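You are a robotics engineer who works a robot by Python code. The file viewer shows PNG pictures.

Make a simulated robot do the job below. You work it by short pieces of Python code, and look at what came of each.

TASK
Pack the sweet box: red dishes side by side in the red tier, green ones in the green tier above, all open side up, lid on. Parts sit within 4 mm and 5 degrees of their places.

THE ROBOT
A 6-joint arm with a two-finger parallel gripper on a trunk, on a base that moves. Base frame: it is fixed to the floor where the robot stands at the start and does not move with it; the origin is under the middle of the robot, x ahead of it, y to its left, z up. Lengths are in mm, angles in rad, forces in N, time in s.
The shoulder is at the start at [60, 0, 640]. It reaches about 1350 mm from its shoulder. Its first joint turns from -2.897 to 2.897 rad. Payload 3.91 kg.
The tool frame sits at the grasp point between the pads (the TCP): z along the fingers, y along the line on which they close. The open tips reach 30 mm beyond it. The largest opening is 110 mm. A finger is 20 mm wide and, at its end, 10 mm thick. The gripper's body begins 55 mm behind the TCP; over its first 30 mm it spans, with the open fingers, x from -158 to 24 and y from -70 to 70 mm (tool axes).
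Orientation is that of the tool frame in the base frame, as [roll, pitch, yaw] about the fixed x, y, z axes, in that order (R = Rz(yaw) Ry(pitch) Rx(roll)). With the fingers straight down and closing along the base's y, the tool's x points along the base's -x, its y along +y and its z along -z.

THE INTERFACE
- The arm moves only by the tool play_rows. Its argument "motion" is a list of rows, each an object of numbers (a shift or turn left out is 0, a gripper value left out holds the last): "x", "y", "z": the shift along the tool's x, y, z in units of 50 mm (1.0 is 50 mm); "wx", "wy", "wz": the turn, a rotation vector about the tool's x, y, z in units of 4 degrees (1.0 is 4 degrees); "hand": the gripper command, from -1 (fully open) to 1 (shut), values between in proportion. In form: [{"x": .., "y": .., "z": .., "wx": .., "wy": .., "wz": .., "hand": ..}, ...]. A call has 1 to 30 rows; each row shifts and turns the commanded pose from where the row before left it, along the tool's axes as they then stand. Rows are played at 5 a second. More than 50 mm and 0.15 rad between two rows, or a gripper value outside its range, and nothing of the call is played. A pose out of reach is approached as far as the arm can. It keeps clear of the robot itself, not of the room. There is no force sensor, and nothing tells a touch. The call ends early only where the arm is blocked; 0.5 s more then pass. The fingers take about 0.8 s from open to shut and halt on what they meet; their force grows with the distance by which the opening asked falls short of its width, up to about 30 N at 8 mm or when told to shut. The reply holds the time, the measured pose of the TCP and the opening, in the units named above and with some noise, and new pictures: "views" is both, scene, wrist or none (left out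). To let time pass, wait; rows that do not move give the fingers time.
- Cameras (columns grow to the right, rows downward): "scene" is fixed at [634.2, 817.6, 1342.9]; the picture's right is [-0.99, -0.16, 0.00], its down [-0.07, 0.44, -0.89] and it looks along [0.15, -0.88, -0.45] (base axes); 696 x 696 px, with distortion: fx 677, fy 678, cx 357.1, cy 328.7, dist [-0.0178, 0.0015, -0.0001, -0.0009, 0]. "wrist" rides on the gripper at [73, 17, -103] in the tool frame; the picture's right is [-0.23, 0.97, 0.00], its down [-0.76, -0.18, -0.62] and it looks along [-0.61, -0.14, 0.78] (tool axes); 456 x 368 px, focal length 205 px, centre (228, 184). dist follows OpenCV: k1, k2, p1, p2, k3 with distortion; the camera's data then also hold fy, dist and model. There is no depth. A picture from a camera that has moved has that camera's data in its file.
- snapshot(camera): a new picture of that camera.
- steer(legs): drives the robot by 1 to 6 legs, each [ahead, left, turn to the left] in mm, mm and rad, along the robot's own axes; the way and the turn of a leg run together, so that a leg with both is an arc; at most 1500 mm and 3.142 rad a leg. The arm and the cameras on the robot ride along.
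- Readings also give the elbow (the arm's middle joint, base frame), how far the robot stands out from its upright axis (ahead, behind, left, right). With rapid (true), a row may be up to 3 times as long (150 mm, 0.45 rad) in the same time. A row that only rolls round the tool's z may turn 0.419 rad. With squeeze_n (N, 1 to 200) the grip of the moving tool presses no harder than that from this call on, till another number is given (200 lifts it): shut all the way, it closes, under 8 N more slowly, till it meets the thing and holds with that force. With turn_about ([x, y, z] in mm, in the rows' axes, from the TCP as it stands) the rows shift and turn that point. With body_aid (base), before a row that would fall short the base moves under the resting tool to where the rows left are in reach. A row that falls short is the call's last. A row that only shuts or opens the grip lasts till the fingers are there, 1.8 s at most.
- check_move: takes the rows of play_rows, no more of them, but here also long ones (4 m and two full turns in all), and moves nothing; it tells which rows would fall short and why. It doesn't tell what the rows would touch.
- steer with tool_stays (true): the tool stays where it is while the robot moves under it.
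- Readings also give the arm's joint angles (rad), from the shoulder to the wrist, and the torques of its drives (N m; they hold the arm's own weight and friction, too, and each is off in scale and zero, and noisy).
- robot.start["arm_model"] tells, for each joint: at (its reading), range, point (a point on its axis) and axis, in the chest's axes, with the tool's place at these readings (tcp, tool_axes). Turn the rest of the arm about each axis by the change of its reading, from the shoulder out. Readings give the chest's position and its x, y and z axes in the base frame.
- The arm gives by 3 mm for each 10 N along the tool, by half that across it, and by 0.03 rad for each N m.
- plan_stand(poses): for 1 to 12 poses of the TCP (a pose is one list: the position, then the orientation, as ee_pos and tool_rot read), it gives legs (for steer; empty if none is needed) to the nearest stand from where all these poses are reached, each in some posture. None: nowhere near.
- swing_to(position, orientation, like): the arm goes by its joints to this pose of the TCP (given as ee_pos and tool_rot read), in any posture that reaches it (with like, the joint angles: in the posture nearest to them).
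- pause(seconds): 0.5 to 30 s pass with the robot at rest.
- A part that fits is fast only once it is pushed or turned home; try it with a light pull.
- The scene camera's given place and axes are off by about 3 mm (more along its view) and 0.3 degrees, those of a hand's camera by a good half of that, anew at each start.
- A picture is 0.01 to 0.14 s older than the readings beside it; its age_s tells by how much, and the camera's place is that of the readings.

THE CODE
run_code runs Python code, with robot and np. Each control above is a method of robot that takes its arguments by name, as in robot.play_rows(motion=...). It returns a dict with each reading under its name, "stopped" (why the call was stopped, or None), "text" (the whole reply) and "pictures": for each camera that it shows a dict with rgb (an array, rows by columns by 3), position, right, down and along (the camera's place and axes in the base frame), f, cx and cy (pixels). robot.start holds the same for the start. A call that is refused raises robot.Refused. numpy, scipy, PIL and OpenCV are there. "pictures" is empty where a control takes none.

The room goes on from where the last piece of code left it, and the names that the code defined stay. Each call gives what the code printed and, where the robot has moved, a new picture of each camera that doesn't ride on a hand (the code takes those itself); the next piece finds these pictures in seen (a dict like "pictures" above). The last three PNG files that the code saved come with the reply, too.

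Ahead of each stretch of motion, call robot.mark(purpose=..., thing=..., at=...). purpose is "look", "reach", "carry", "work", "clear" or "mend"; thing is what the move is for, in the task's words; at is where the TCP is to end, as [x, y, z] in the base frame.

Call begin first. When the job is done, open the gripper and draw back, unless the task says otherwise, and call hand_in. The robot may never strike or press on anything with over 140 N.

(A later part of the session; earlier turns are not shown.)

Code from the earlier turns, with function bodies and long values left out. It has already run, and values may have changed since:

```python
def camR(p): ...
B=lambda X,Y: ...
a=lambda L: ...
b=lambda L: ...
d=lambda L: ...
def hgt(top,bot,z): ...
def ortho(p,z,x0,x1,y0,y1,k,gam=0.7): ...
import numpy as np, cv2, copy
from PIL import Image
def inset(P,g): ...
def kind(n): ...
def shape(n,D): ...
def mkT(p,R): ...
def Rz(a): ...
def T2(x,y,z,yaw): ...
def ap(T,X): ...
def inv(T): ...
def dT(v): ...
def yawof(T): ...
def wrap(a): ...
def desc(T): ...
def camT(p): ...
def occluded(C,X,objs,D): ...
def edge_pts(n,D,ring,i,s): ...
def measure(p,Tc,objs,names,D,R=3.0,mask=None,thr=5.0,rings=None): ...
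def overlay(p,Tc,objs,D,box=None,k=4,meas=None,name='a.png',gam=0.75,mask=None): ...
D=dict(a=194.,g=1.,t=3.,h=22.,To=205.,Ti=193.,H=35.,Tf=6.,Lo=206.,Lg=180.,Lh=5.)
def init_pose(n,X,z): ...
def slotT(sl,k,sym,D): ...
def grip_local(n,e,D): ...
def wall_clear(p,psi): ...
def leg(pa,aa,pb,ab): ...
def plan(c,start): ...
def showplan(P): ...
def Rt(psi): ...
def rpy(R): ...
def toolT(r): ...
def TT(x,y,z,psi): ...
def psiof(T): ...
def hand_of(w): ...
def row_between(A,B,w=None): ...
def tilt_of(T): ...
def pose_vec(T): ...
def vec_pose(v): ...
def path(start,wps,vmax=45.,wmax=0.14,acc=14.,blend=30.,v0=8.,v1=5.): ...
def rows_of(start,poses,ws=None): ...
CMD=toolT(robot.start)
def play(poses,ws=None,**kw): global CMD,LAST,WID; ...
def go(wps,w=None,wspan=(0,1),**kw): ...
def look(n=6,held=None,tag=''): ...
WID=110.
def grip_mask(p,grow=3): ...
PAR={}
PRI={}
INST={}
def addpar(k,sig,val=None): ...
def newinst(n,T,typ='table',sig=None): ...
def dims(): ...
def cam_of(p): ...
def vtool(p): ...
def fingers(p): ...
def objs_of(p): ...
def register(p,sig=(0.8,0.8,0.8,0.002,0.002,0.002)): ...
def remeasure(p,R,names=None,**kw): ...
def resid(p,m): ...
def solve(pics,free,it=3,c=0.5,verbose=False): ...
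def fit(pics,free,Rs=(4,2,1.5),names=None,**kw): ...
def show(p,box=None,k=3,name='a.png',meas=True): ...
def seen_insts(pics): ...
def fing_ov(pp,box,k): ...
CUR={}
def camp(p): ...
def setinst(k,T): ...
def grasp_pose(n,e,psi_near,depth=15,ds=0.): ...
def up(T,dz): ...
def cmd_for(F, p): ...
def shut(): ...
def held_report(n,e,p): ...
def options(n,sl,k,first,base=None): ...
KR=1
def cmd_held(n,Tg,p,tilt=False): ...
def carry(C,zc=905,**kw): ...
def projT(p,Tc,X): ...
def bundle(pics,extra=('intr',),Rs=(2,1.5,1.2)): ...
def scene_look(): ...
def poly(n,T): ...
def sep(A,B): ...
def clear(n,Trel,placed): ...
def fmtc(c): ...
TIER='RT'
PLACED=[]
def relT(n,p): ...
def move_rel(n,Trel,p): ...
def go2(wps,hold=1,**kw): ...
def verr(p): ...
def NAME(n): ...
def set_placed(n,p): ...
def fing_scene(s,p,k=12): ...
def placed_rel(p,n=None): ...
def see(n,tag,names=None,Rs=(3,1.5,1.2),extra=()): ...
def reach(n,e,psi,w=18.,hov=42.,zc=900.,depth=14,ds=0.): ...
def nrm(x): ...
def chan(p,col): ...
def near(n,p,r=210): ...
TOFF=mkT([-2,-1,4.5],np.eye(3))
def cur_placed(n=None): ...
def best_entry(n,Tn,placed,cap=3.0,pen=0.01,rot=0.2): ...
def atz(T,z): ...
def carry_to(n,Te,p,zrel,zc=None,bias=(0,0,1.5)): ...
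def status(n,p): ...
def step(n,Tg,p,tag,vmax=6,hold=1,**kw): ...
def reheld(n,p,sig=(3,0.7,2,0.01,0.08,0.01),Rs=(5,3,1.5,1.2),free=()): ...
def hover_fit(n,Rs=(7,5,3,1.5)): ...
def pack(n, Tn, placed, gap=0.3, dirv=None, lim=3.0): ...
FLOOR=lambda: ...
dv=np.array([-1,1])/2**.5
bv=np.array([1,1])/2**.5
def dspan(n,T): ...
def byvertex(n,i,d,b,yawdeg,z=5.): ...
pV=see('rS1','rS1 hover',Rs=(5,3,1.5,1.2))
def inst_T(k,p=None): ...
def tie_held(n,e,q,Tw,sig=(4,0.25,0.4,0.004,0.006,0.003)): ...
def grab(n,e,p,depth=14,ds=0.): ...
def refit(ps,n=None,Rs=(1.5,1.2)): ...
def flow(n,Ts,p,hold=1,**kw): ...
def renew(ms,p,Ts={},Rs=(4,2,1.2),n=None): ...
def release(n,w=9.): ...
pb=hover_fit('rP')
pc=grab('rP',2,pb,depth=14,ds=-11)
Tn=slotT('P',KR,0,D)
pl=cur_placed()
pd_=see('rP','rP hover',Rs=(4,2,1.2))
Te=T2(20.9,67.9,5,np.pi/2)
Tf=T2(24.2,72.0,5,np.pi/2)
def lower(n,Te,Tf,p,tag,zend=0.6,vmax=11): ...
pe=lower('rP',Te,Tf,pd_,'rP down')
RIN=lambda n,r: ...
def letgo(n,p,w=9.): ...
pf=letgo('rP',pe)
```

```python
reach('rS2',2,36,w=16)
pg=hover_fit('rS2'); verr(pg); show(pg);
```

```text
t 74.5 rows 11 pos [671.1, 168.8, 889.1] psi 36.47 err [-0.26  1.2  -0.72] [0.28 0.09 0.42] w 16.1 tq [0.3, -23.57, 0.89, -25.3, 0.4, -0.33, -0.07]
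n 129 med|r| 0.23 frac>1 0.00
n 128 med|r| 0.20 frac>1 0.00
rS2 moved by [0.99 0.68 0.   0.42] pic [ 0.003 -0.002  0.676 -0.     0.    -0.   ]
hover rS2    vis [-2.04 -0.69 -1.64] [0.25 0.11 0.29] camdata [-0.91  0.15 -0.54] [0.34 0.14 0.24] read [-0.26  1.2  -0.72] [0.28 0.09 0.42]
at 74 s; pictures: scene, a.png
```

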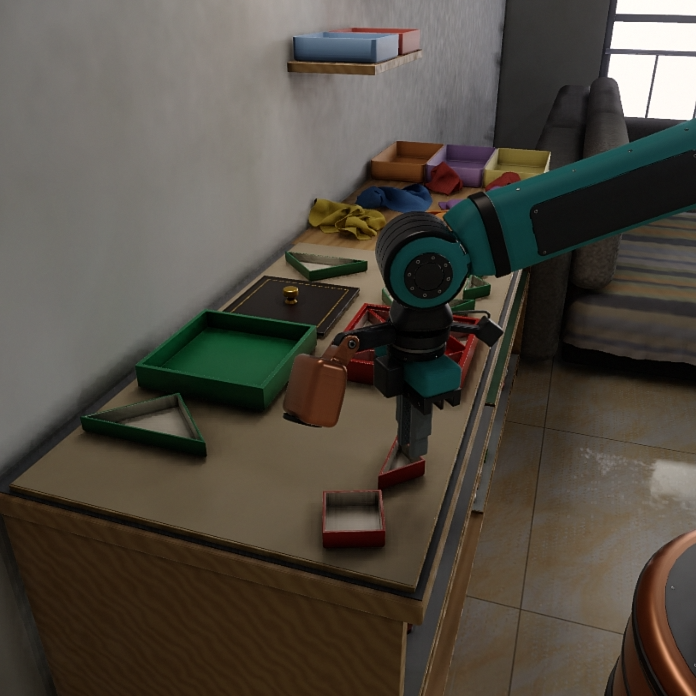

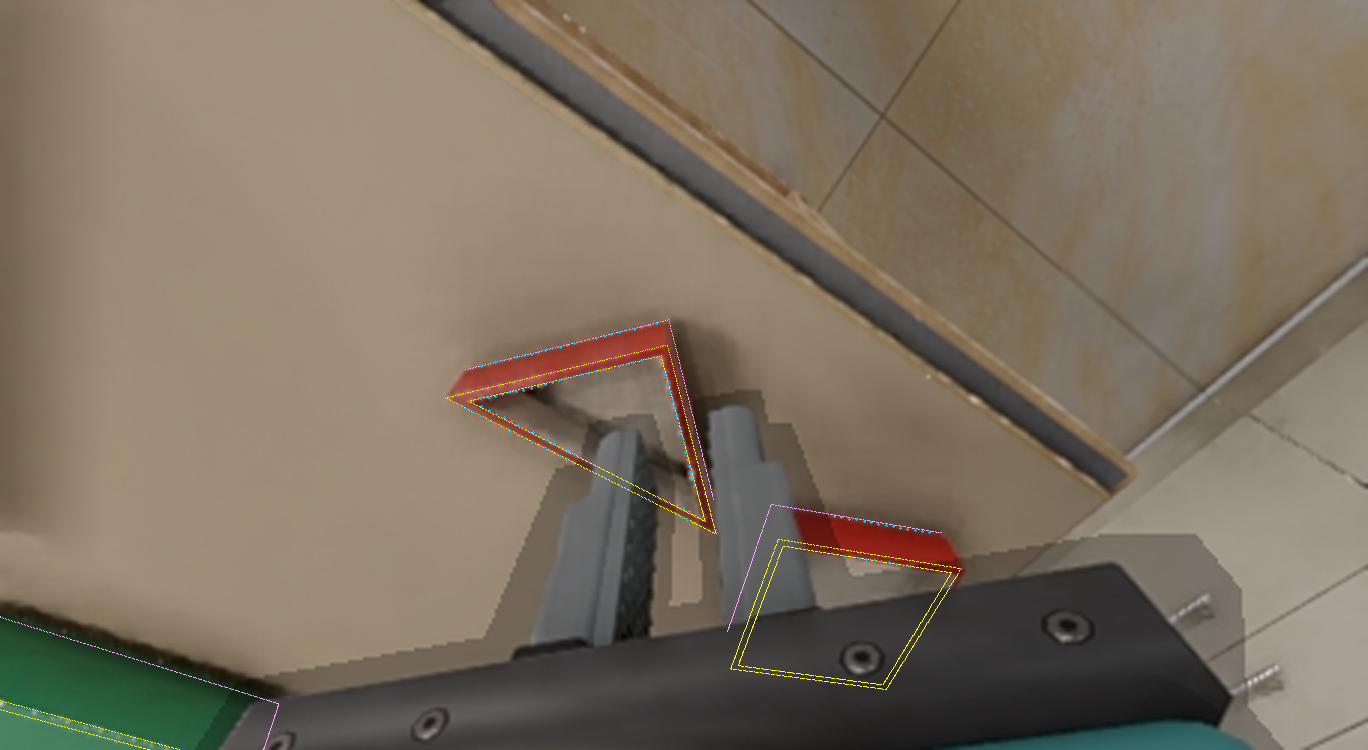

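```python
ph=grab('rS2',2,pg,depth=14)
pl=cur_placed(); Tn=slotT('Sb',KR,0,D); print(desc(Tn),dspan('rS2',Tn),(poly('rS2',Tn)@bv).round(1),fmtc(clear('rS2',Tn,pl)))
Te=byvertex('rS2',0,1.3,-5,90); print(fmtc(clear('rS2',Te,pl)))
carry_to('rS2',Te,ph,D['H']+2,zc=900,bias=(-1,0.5,0.0))
pi_=see('rS2','rS2 hover',Rs=(4,2,1.2)); verr(pi_); refit([pi_,pf],'rS2'); status('rS2',pi_)
Image.fromarray(np.vstack([show(ph,name=None),show(pi_,name=None)])).save('a.png')
```

```text
shift [  2.9   1.3 -40.4] 0.2
t 76.3 rows 7 pos [674.6, 169.9, 851.0] psi 36.36 err [0.33 1.03 1.55] [-0.01  0.1  -0.07] w 2.0 tq [-0.36, -24.31, 0.81, -24.71, 0.38, -0.33, 0.0]
n 9 med|r| 0.07 frac>1 0.00
n 104 med|r| 0.24 frac>1 0.00
[-0.109  0.121  0.212 -0.    -0.002 -0.001]
rim point in finger frame [ 1.35  0.12 17.59] depth 12.4 wall yaw -0.06 tilt [ 0.1 -0. ]
rS2 shut     vis [-1.08  0.41 -0.25] [ 0.06  0.16 -0.01] camdata [-0.02  1.24  1.47] [ 0.16  0.18 -0.04] read [0.33 1.03 1.55] [-0.01  0.1  -0.07]
[ 0.   31.88  5.   90.    0.    0.  ] (np.float64(0.86), np.float64(65.56)) [ 0.9 65.6  0.9] {'rL2': 3.24, 'rL1': 3.52, 'rM': 3.51, 'rP': 1.04}
{'rL2': 3.68, 'rL1': 3.76, 'rM': 3.1, 'rP': 4.87}
t 80.8 rows 17 pos [691.0, -121.7, 884.9] psi 126.08 err [1.04 1.38 1.22] [-0.29  0.25 -0.15] w 2.0 tq [-0.43, -24.2, 1.18, -24.96, 0.35, 0.11, -0.03]
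n 1351 med|r| 0.23 frac>1 0.00
rS2 hover rel [-1.58 27.48 34.67 89.71  0.12 -0.38] {'rL2': 1.17, 'rL1': 1.43, 'rM': 5.42, 'rP': 5.21} pic [-0.178 -2.164 -0.42   0.003  0.    -0.   ] sd [0.099 0.085 0.064]
rS2 hover    vis [ 1.7  -0.61  0.33] [-0.29  0.32 -0.  ] camdata [1.05 2.67 2.53] [-0.18  0.19  0.  ] read [1.04 1.38 1.22] [-0.29  0.25 -0.15]
n 2178 med|r| 0.17 frac>1 0.00
   rL2 [64.48 -1.36  5.72 89.98] {'+x': 0.27, '+y': 3.61, '-y': 0.88, 'rL1': 0.37, 'rP': 3.1}
   rL1 [  1.6  -64.4    5.72   0.12] {'+x': 0.58, '-x': 3.91, '-y': 0.2, 'rL2': 0.37, 'rS1': 2.08}
   rM [-63.75  64.6    5.71  89.97] {'-x': 1.01, '+y': 0.18, 'rS1': 6.49, 'rP': 2.38}
   rS1 [-79.62 -49.38   5.71 179.7 ] {'-x': 0.87, '-y': 0.76, 'rL1': 2.08, 'rM': 6.49}
   rP [24.21 71.89  5.71 90.48] {'+x': 2.14, '+y': 0.29, 'rL2': 3.1, 'rM': 2.38}
rS2 [-1.52 27.55 34.64 89.81  0.13 -0.37] {'rL2': 1.06, 'rL1': 1.29, 'rM': 5.44, 'rP': 5.47}
at 81 s; pictures: scene, a.png
```

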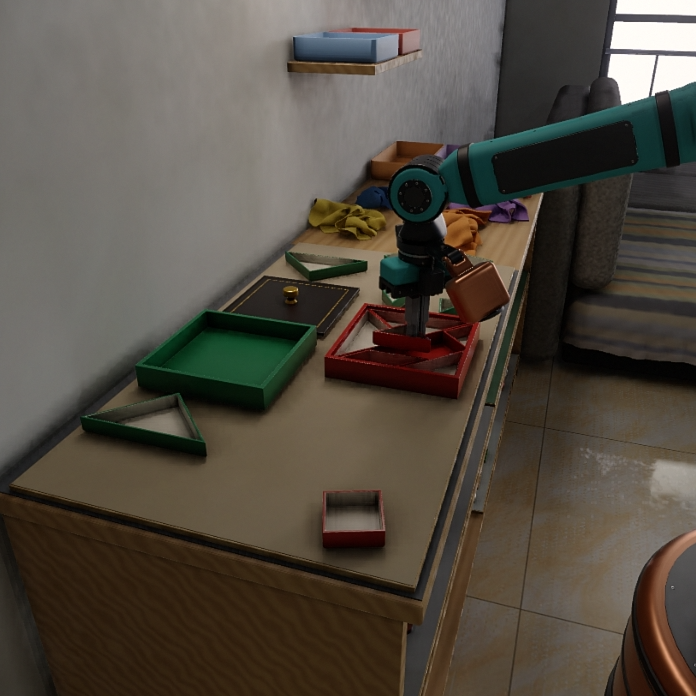

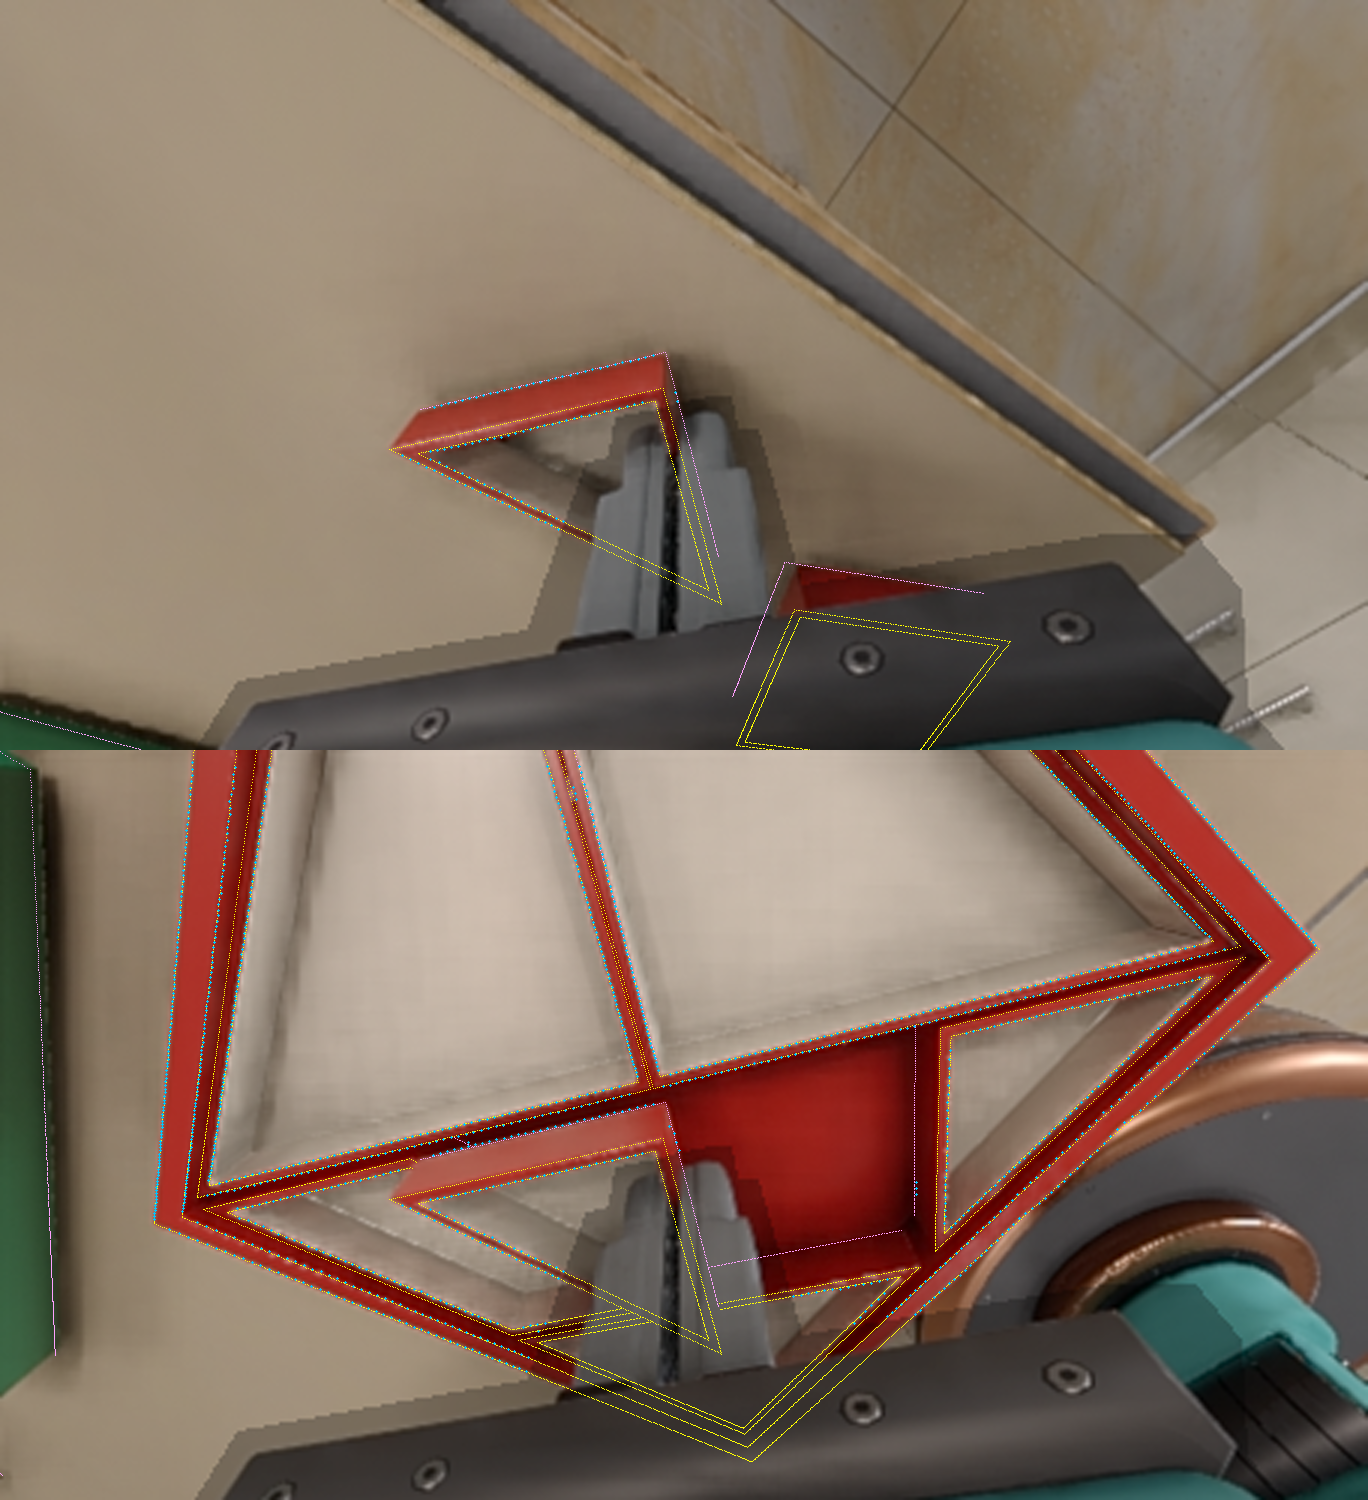

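```python
Te=byvertex('rS2',0,1.1,-3.5,90); Tf=byvertex('rS2',0,-0.2,2.4,90); print(fmtc(clear('rS2',Te,cur_placed())),fmtc(clear('rS2',Tf,cur_placed())))
pj=lower('rS2',Te,Tf,pi_,'rS2 down'); print(dspan('rS2',relT('rS2',pj)),(poly('rS2',relT('rS2',pj))@bv).round(1)); show(pj);
```

```text
{'rL2': 3.41, 'rL1': 3.46, 'rM': 3.28, 'rP': 4.2} {'rL2': 2.11, 'rL1': 3.43, 'rM': 4.58, 'rP': 0.96}
t 82.3 rows 7 pos [693.7, -119.0, 856.8] psi 126.60 err [-0.32  0.02  1.44] [ 0.04  0.15 -0.  ] w 2.0 tq [-0.21, -23.43, 0.9, -23.78, 0.35, -0.03, -0.05]
n 1451 med|r| 0.20 frac>1 0.03
rS2 down rel [ 0.63 32.17  5.78 90.33  0.11 -0.28] {'rL2': 2.8, 'rL1': 3.42, 'rM': 3.89, 'rP': 1.27} pic [ 0.537 -0.016 -0.111  0.001 -0.001  0.002] sd [0.058 0.046 0.059]
rS2 down     vis [ 0.66 -0.49 -0.21] [0.14 0.22 0.  ] camdata [-0.73  0.63  1.68] [0.15 0.19 0.06] read [-0.32  0.02  1.44] [ 0.04  0.15 -0.  ]
(np.float64(0.49), np.float64(65.18)) [ 1.6 66.3  1.3]
at 82 s; pictures: scene, a.png
```

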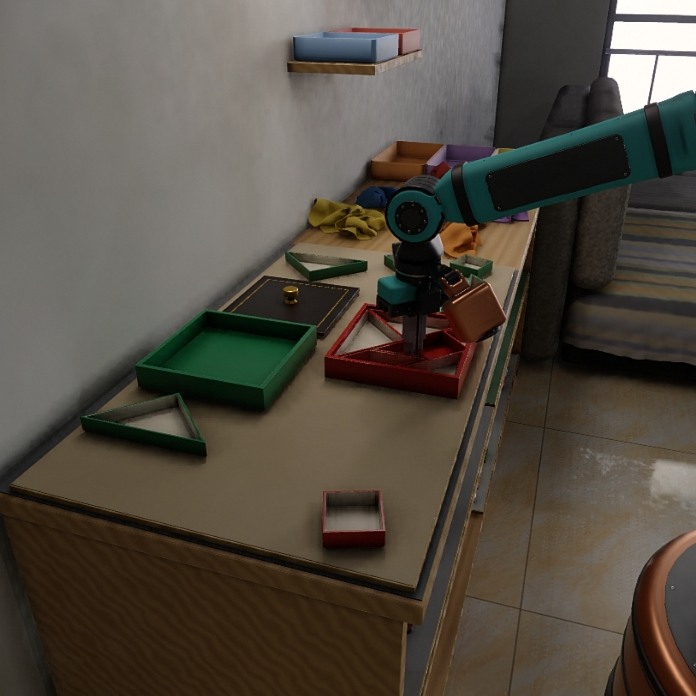

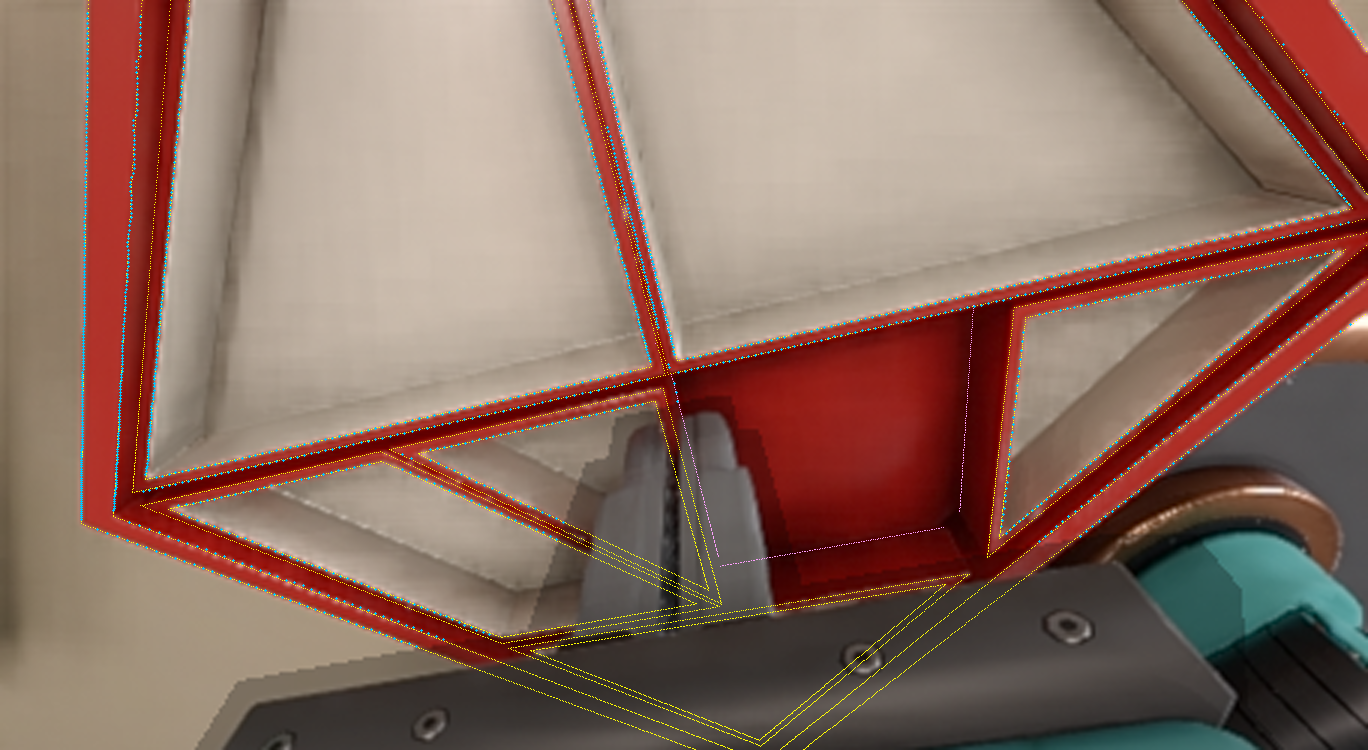

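```python
pk=letgo('rS2',pj); print((poly('rS2',relT('rS2',pk))@bv).round(1)); c1=show(pk,name=None)
def spread_pose(n,psi_near,depth=13):
    T=inst_T(CUR[n]); q=ap(T,[0,0,shape(n,D)[2]-depth+30])[0]; a=yawof(T)+np.pi/4; a=psi_near+(a-psi_near+np.pi/4)%(np.pi/2)-np.pi/4
    return TT(*q,a)
def reachG(n,G,w,hov=42.,zc=900.):
    H=up(G,hov); A=CMD.copy(); zc=max(zc,H[2,3]+4)
    robot.mark(purpose='reach',thing=NAME(n),at=G[:3,3].round().tolist())
    ps=path(CMD,[atz(A,zc),atz(H,zc+6),H],blend=22); f=np.clip(np.array([(q[2,3]>zc-14 or i>5)*(i-2)/(len(ps)-5) for i,q in enumerate(ps)]),0,1)
    return play(ps,list(WID+(w-WID)*f))
if (poly('rS2',relT('rS2',pk))@bv).min()>0:
    reachG('rQ',spread_pose('rQ',np.radians(100)),28)
    pl_=hover_fit('rQ'); verr(pl_); Image.fromarray(np.vstack([c1,show(pl_,name=None)])).save('a.png')
else: Image.fromarray(c1).save('a.png')
```

```text
t 83.1 rows 2 pos [693.4, -118.6, 856.4] psi 126.71 err [-0.62  0.42  1.04] [ 0.15  0.23 -0.02] w 8.2 tq [0.2, -24.36, 0.93, -24.85, 0.43, 0.13, -0.09]
n 1446 med|r| 0.20 frac>1 0.05
n 47 med|r| 0.04 frac>1 0.00
n 1463 med|r| 0.19 frac>1 0.03
rS2 free [ 1.11 32.33  5.71 90.24  0.   -0.  ] moved [0.48 0.17] {'rL2': 2.61, 'rL1': 3.53, 'rM': 4.08, 'rP': 1.04}
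[ 2.1 66.8  1.8]
t 87.2 rows 13 pos [725.9, 255.0, 892.4] psi 102.19 err [0.63 1.06 1.58] [ 0.22 -0.16 -0.07] w 28.0 tq [-0.1, -28.72, 0.98, -25.62, 0.48, -0.03, -0.08]
n 124 med|r| 0.11 frac>1 0.00
n 124 med|r| 0.10 frac>1 0.00
rQ moved by [ 0.88  3.11  0.   -0.72] pic [ 0.001 -0.003  0.204 -0.    -0.     0.   ]
hover rQ     vis [ 0.41 -0.27  0.84] [ 0.1  -0.24  0.03] camdata [0.11 1.11 2.4 ] [ 0.2  -0.2   0.04] read [0.63 1.06 1.58] [ 0.22 -0.16 -0.07]
at 87 s; pictures: scene, a.png
```

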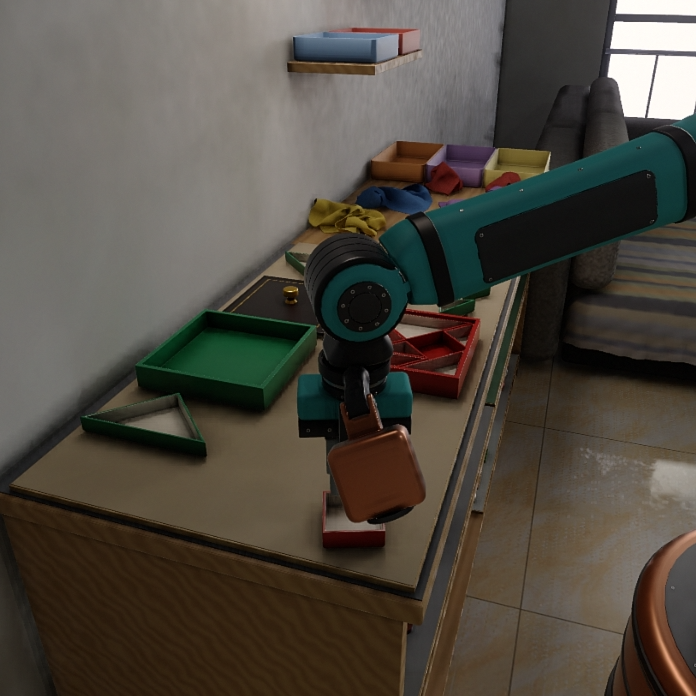

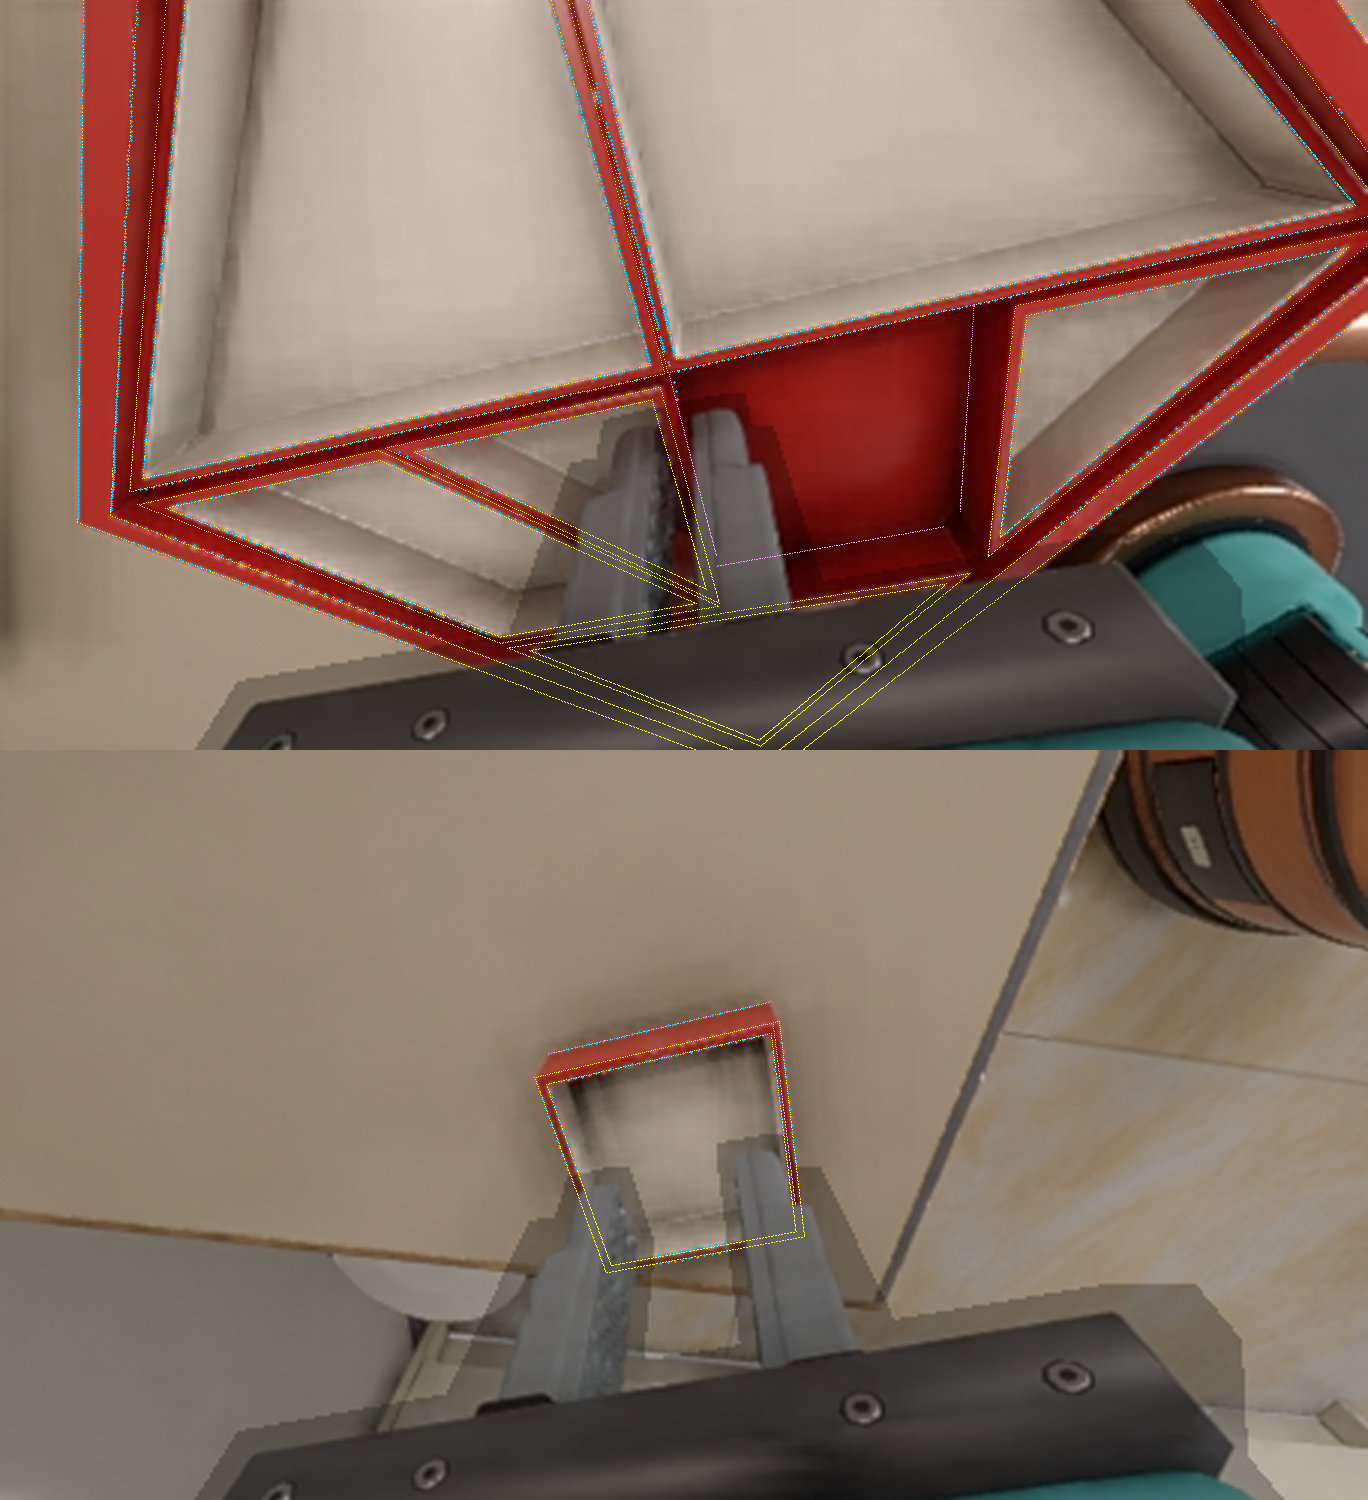

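```python
def spread_grab(n,p,wcmd=45.5,depth=14):
    G=spread_pose(n,psiof(CMD),depth); C=cmd_for(G,p); print('shift',(C[:3,3]-CMD[:3,3]).round(1),np.degrees(psiof(C)-psiof(CMD)).round(1))
    ps=path(CMD,[up(C,22),C],blend=10,vmax=25,acc=7,v0=6,v1=2)
    play(ps+[C,C,C,C],[None]*len(ps)+[32,38,wcmd,wcmd])
    q=register(look(tag=n+' spread'),sig=(1.5,1.5,1.5,.003,.003,.003)); Tw=inst_T(CUR[n]); q['skip']=[m for m in CUR if m not in near(n,q)]
    oth=[m for m in near(n,q) if m!=n]
    try: fit([q],[q['key']],Rs=(3,1.5),names=oth)
    except Exception as ex: print('no neighbours',ex)
    Tf=inv(fingers(q))@Tw; h=shape(n,D)[2]; r=ap(Tf,[0,0,h])[0]
    k=newinst(n,mkT(-Tf[:3,:3]@[0,0,h],Tf[:3,:3]),'held',sig=(4,1.0,0.8,0.01,0.02,0.03)); INST[k]['F']=TOFF@mkT([r[0],0,r[2]],np.eye(3)); q['inst'][n]=k
    fit([q],[k],Rs=(5,3,1.5,1.2),names=[n]); T=inv(fingers(q))@inst_T(k,q); print(PAR[k],ap(T,[0,0,h]),np.degrees(yawof(T))); verr(q); return q
pm=spread_grab('rQ',pl_); show(pm,(120,60,340,230),6);
```

```text
shift [  0.5   3.4 -43.8] -0.8
t 93.9 rows 9 pos [724.2, 258.0, 848.0] psi 101.33 err [-1.54  0.68  1.03] [ 0.18 -0.05 -0.04] w 40.9 tq [-0.18, -29.04, 1.0, -25.24, 0.37, -0.02, 0.0]
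n 141 med|r| 0.15 frac>1 0.00
n 142 med|r| 0.14 frac>1 0.00
[-0.014  0.031  0.022  0.001 -0.001 -0.001] [[-0.311  0.031 15.385]] -45.04746683003522
rQ spread    vis [ 0.49 -0.52  0.2 ] [ 0.1  -0.15  0.05] camdata [-1.94  1.02  2.71] [ 0.22 -0.07  0.05] read [-1.54  0.68  1.03] [ 0.18 -0.05 -0.04]
at 94 s; pictures: scene, a.png
```

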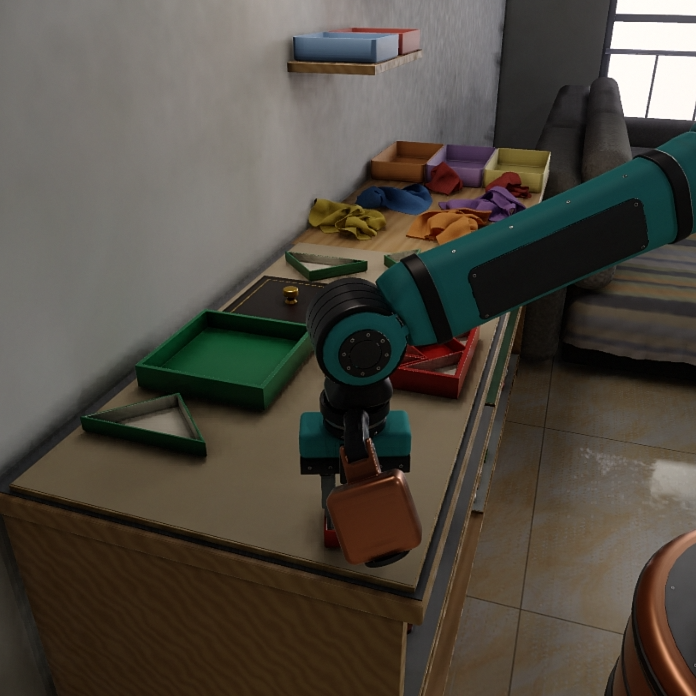

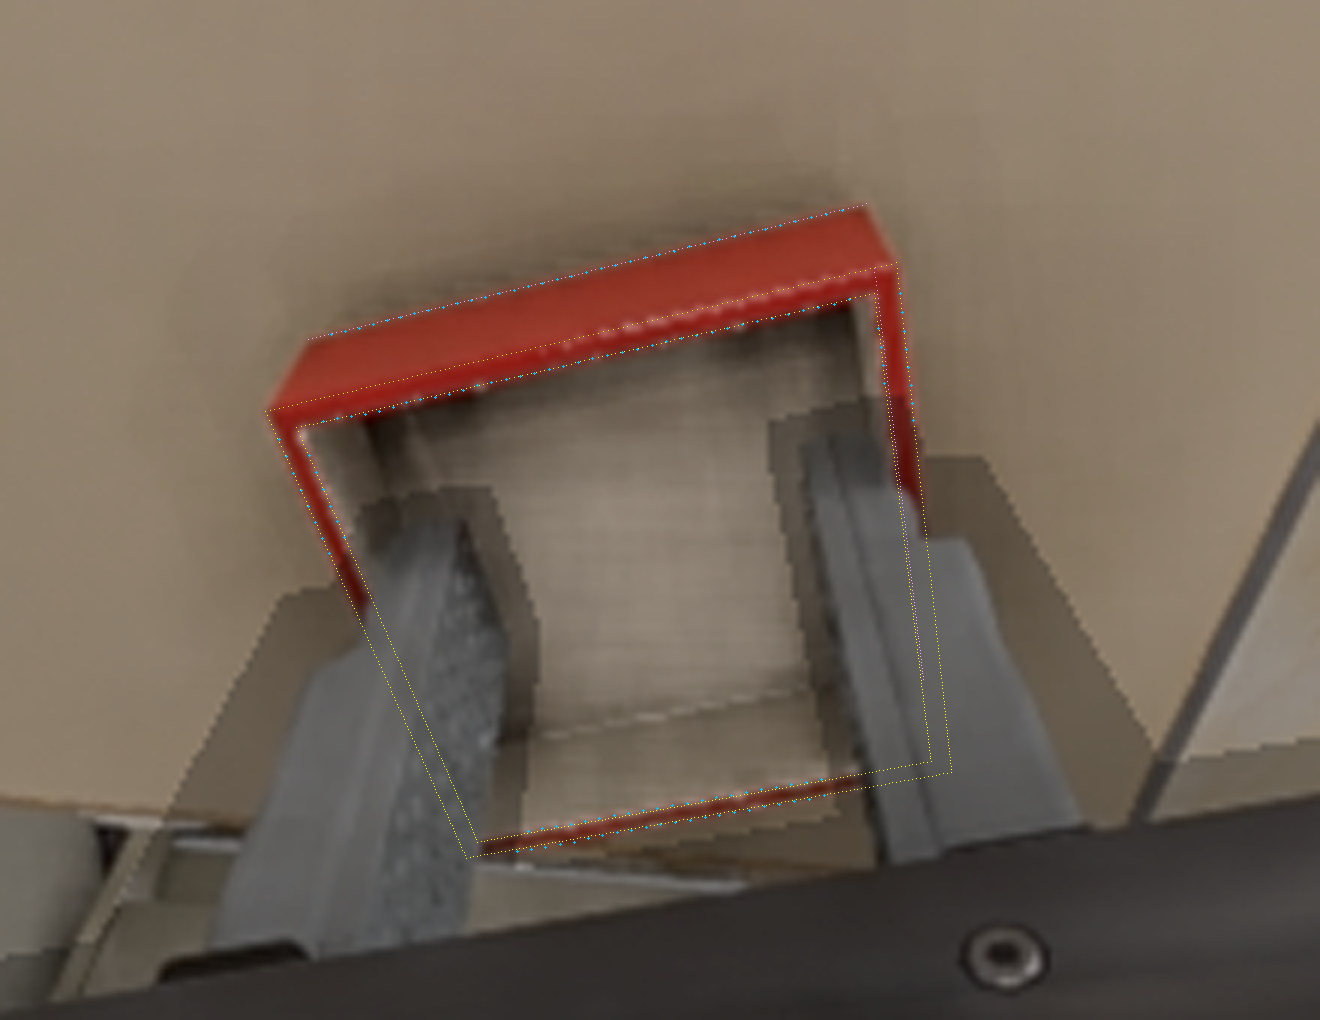

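```python
pl=cur_placed()
def Qpose(pl,yawnear,kk):
    c=[slotT('Q',kk,s,D) for s in range(4)]; Tn=min(c,key=lambda T:abs(wrap(yawof(T)-yawnear))); return Tn,best_entry('rQ',Tn,pl,cap=4,pen=0.002)
yaw_now=yawof(inv(inst_T(CUR[TIER]))@inst_T(CUR['rQ'],pm))
Tn,Te=Qpose(pl,yaw_now+np.radians(25),KR); print(desc(Tn),desc(Te),fmtc(clear('rQ',Te,pl)))
robot.mark(purpose='carry',thing=NAME('rQ'),at=(ap(inst_T(CUR[TIER]),Te[:3,3])[0]+[0,0,36]).round().tolist())
go([up(CMD,22)],vmax=15,acc=6,v0=4,v1=6)
pn=register(look(tag='rQ lifted')); k=CUR['rQ']; v0=PAR[k].copy(); fit([pn],[k],Rs=(3,1.5,1.2),names=['rQ']); print(PAR[k]-v0); show(pn,(120,60,340,230),4);
```

```text
[-47.82   0.     5.     0.     0.     0.  ] [-46.93  -0.29   5.     0.24   0.     0.  ] {'-x': 2.28, 'rL2': 2.58, 'rL1': 2.38, 'rM': 3.0, 'rS1': 2.84, 'rP': 2.7, 'rS2': 2.35}
t 95.1 rows 4 pos [724.3, 258.8, 868.5] psi 101.33 err [-1.44  1.48 -0.47] [ 0.18 -0.05 -0.04] w 40.9 tq [0.0, -29.19, 1.05, -25.77, 0.44, -0.03, -0.07]
n 141 med|r| 0.13 frac>1 0.00
[-0.041 -0.012  0.144  0.     0.001  0.   ]
at 95 s; pictures: scene, a.png
```

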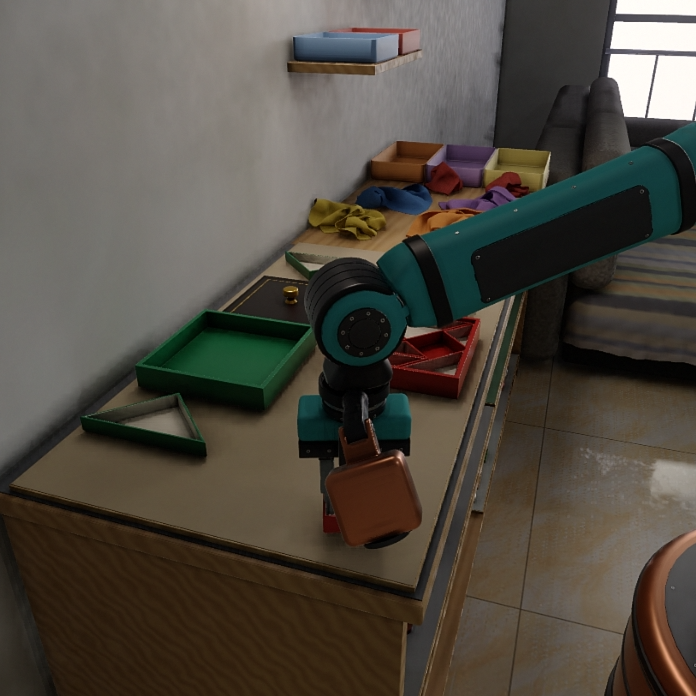

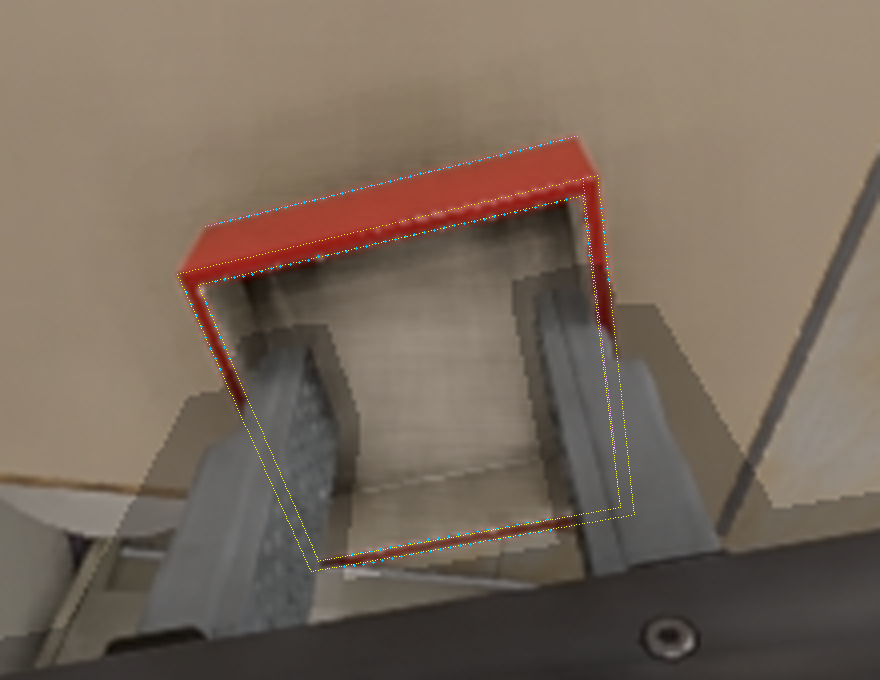

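```python
Te=atz(Te,5)
carry_to('rQ',Te,pm,D['H']+4,zc=900,bias=(1.2,-0.5,0.2))
po=see('rQ','rQ hover',Rs=(4,2,1.2)); verr(po); refit([po,pk],'rQ'); status('rQ',po); show(po);
```

```text
t 99.0 rows 15 pos [658.5, -131.7, 883.4] psi 126.43 err [-0.39  1.41 -0.02] [-0.22 -0.02  0.03] w 40.9 tq [-0.48, -22.0, 0.73, -25.11, 0.34, -0.01, -0.01]
n 1278 med|r| 0.21 frac>1 0.00
rQ hover rel [-48.51  -0.62  34.94   0.04   0.32  -0.36] {'-x': 0.7, 'rL2': 3.91, 'rL1': 3.29, 'rM': 2.23, 'rS1': 1.6, 'rP': 3.93, 'rS2': 3.59} pic [-0.433 -1.48   1.095  0.002  0.004  0.001] sd [0.102 0.073 0.097]
rQ hover     vis [-0.22 -0.69 -1.14] [-0.2   0.16  0.31] camdata [-0.61  1.9  -0.45] [-0.18  0.1   0.12] read [-0.39  1.41 -0.02] [-0.22 -0.02  0.03]
n 2761 med|r| 0.22 frac>1 0.02
   rL2 [64.44 -1.31  5.72 90.01] {'+x': 0.33, '+y': 3.55, '-y': 0.94, 'rL1': 0.42, 'rP': 2.92, 'rS2': 2.66}
   rL1 [  1.48 -64.32   5.72   0.15] {'+x': 0.68, '-x': 3.8, '-y': 0.23, 'rL2': 0.42, 'rS1': 2.1, 'rS2': 3.5}
   rM [-63.43  63.66   5.71  89.17] {'-x': 0.47, '+y': 0.68, 'rS1': 6.12, 'rP': 0.7, 'rS2': 3.08}
   rS1 [-79.78 -49.44   5.71 179.89] {'-x': 0.86, '-y': 0.66, 'rL1': 2.1, 'rM': 6.12}
   rP [24.04 71.56  5.71 90.7 ] {'+x': 2.41, '+y': 0.35, 'rL2': 2.92, 'rM': 0.7, 'rS2': 0.36}
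   rS2 [ 1.08 32.39  5.71 90.2 ] {'rL2': 2.66, 'rL1': 3.5, 'rM': 3.08, 'rP': 0.36}
rQ [-48.58  -0.58  34.91   0.04   0.3   -0.31] {'-x': 0.63, 'rL2': 3.95, 'rL1': 3.2, 'rM': 1.3, 'rS1': 1.87, 'rP': 3.47, 'rS2': 3.66}
at 99 s; pictures: scene, a.png
```

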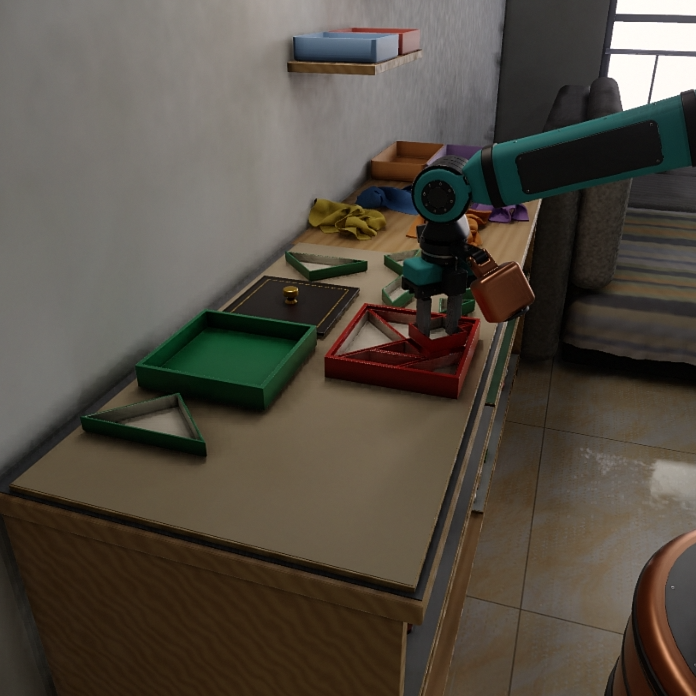

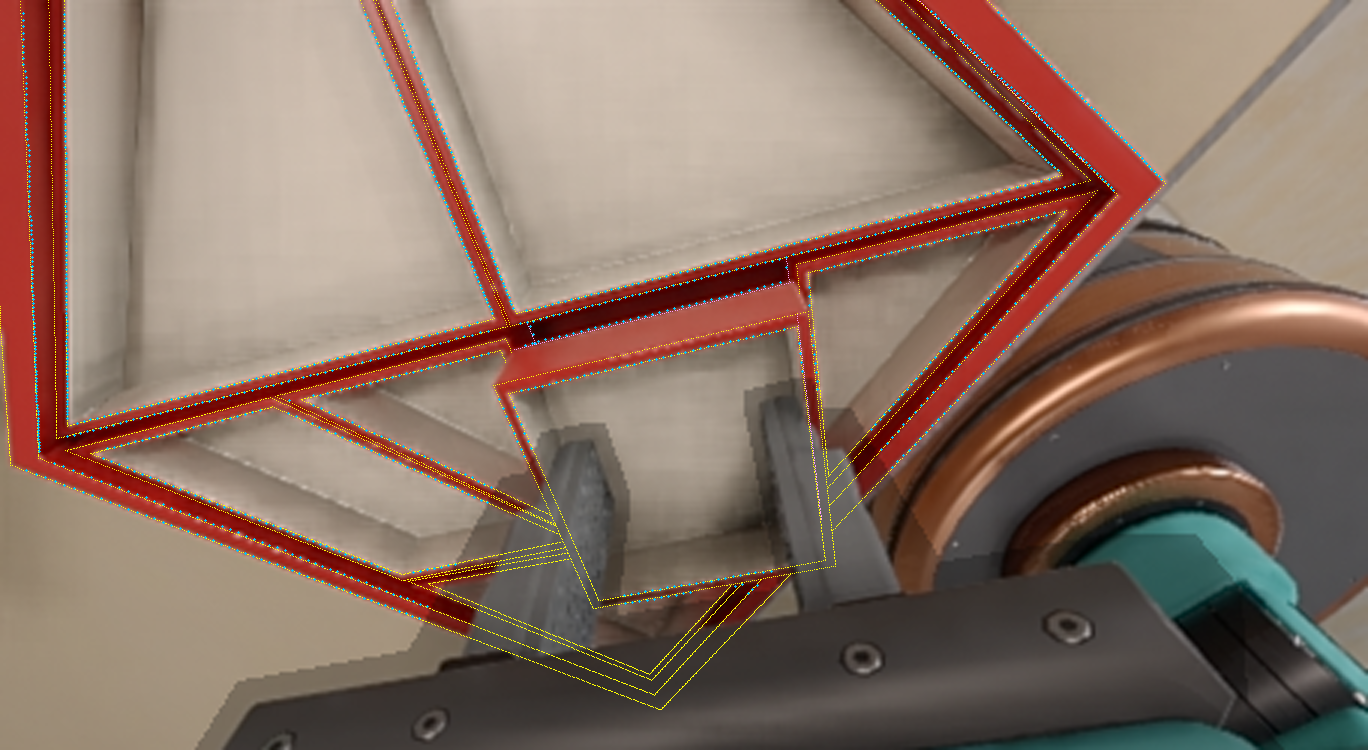

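```python
def fixinst(m,Trel,sig=(0.4,0.4,0.02,1e-4,1e-4,0.005)):
    k=CUR[m]; T=inst_T(CUR[TIER])@Trel; T[2,3]=inst_T(CUR[TIER])[2,3]+D['Tf']; setinst(k,T); PRI[k]=(np.zeros(6),np.array(sig))
def commit(ms=None):
    for m in ms or PLACED: fixinst(m,cur_placed()[m])
fixinst('rM',T2(-63.9,64.6,5,np.pi/2)); commit()
Te=T2(-46.9,-0.3,5,0.002)
flow('rQ',[atz(Te,33.8),atz(Te,29.6)],po,vmax=3,blend=1)
pp=see('rQ','rQ rim',Rs=(2.5,1.5,1.2)); verr(pp)
T=relT('rQ',pp); c=clear('rQ',T,placed_rel(pp,'rQ'))
if min(c.values())>1.3:
    Tf=T.copy(); Tf[:2,3]=0.5*(T[:2,3]+Te[:2,3]); Tf=T2(*Tf[:2,3],5,yawof(T))
    flow('rQ',[atz(Tf,FLOOR()+0.7)],pp,vmax=9); pq=see('rQ','rQ down',Rs=(2.5,1.5,1.2)); verr(pq); show(pq)
else: show(pp)
```

```text
t 100.0 rows 4 pos [660.8, -133.4, 877.0] psi 126.89 err [ 0.21 -0.32 -1.11] [0.17 0.2  0.12] w 40.9 tq [0.2, -21.96, 0.87, -24.73, 0.36, -0.01, -0.06]
n 1323 med|r| 0.24 frac>1 0.00
rQ rim rel [-46.19   0.16  28.9    0.56   0.29  -0.33] {'-x': 3.02, 'rL2': 2.42, 'rL1': 1.86, 'rM': 3.13, 'rS1': 3.79, 'rP': 1.56, 'rS2': 1.33} pic [-0.185 -1.341  0.421  0.001  0.003  0.003] sd [0.092 0.066 0.088]
rQ rim       vis [ 0.48 -0.27 -1.86] [0.25 0.13 0.28] camdata [-0.18  2.18 -0.5 ] [0.18 0.12 0.15] read [ 0.21 -0.32 -1.11] [0.17 0.2  0.12]
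t 101.3 rows 6 pos [660.7, -131.9, 858.5] psi 126.89 err [0.5  1.36 2.89] [0.17 0.11 0.05] w 40.9 tq [0.06, -22.33, 0.91, -24.8, 0.42, -0.01, -0.1]
n 1260 med|r| 0.20 frac>1 0.00
rQ down rel [-45.77   0.03   8.65   0.51   0.17  -0.25] {'-x': 3.44, 'rL2': 2.0, 'rL1': 1.49, 'rM': 3.54, 'rS1': 4.02, 'rP': 1.33, 'rS2': 1.16} pic [ 0.692  0.051 -0.07   0.    -0.    -0.   ] sd [0.067 0.04  0.072]
rQ down      vis [ 1.19 -0.22  0.38] [0.2  0.03 0.18] camdata [-0.34  0.84  2.22] [0.31 0.04 0.2 ] read [0.5  1.36 2.89] [0.17 0.11 0.05]
at 101 s; pictures: scene, a.png
```

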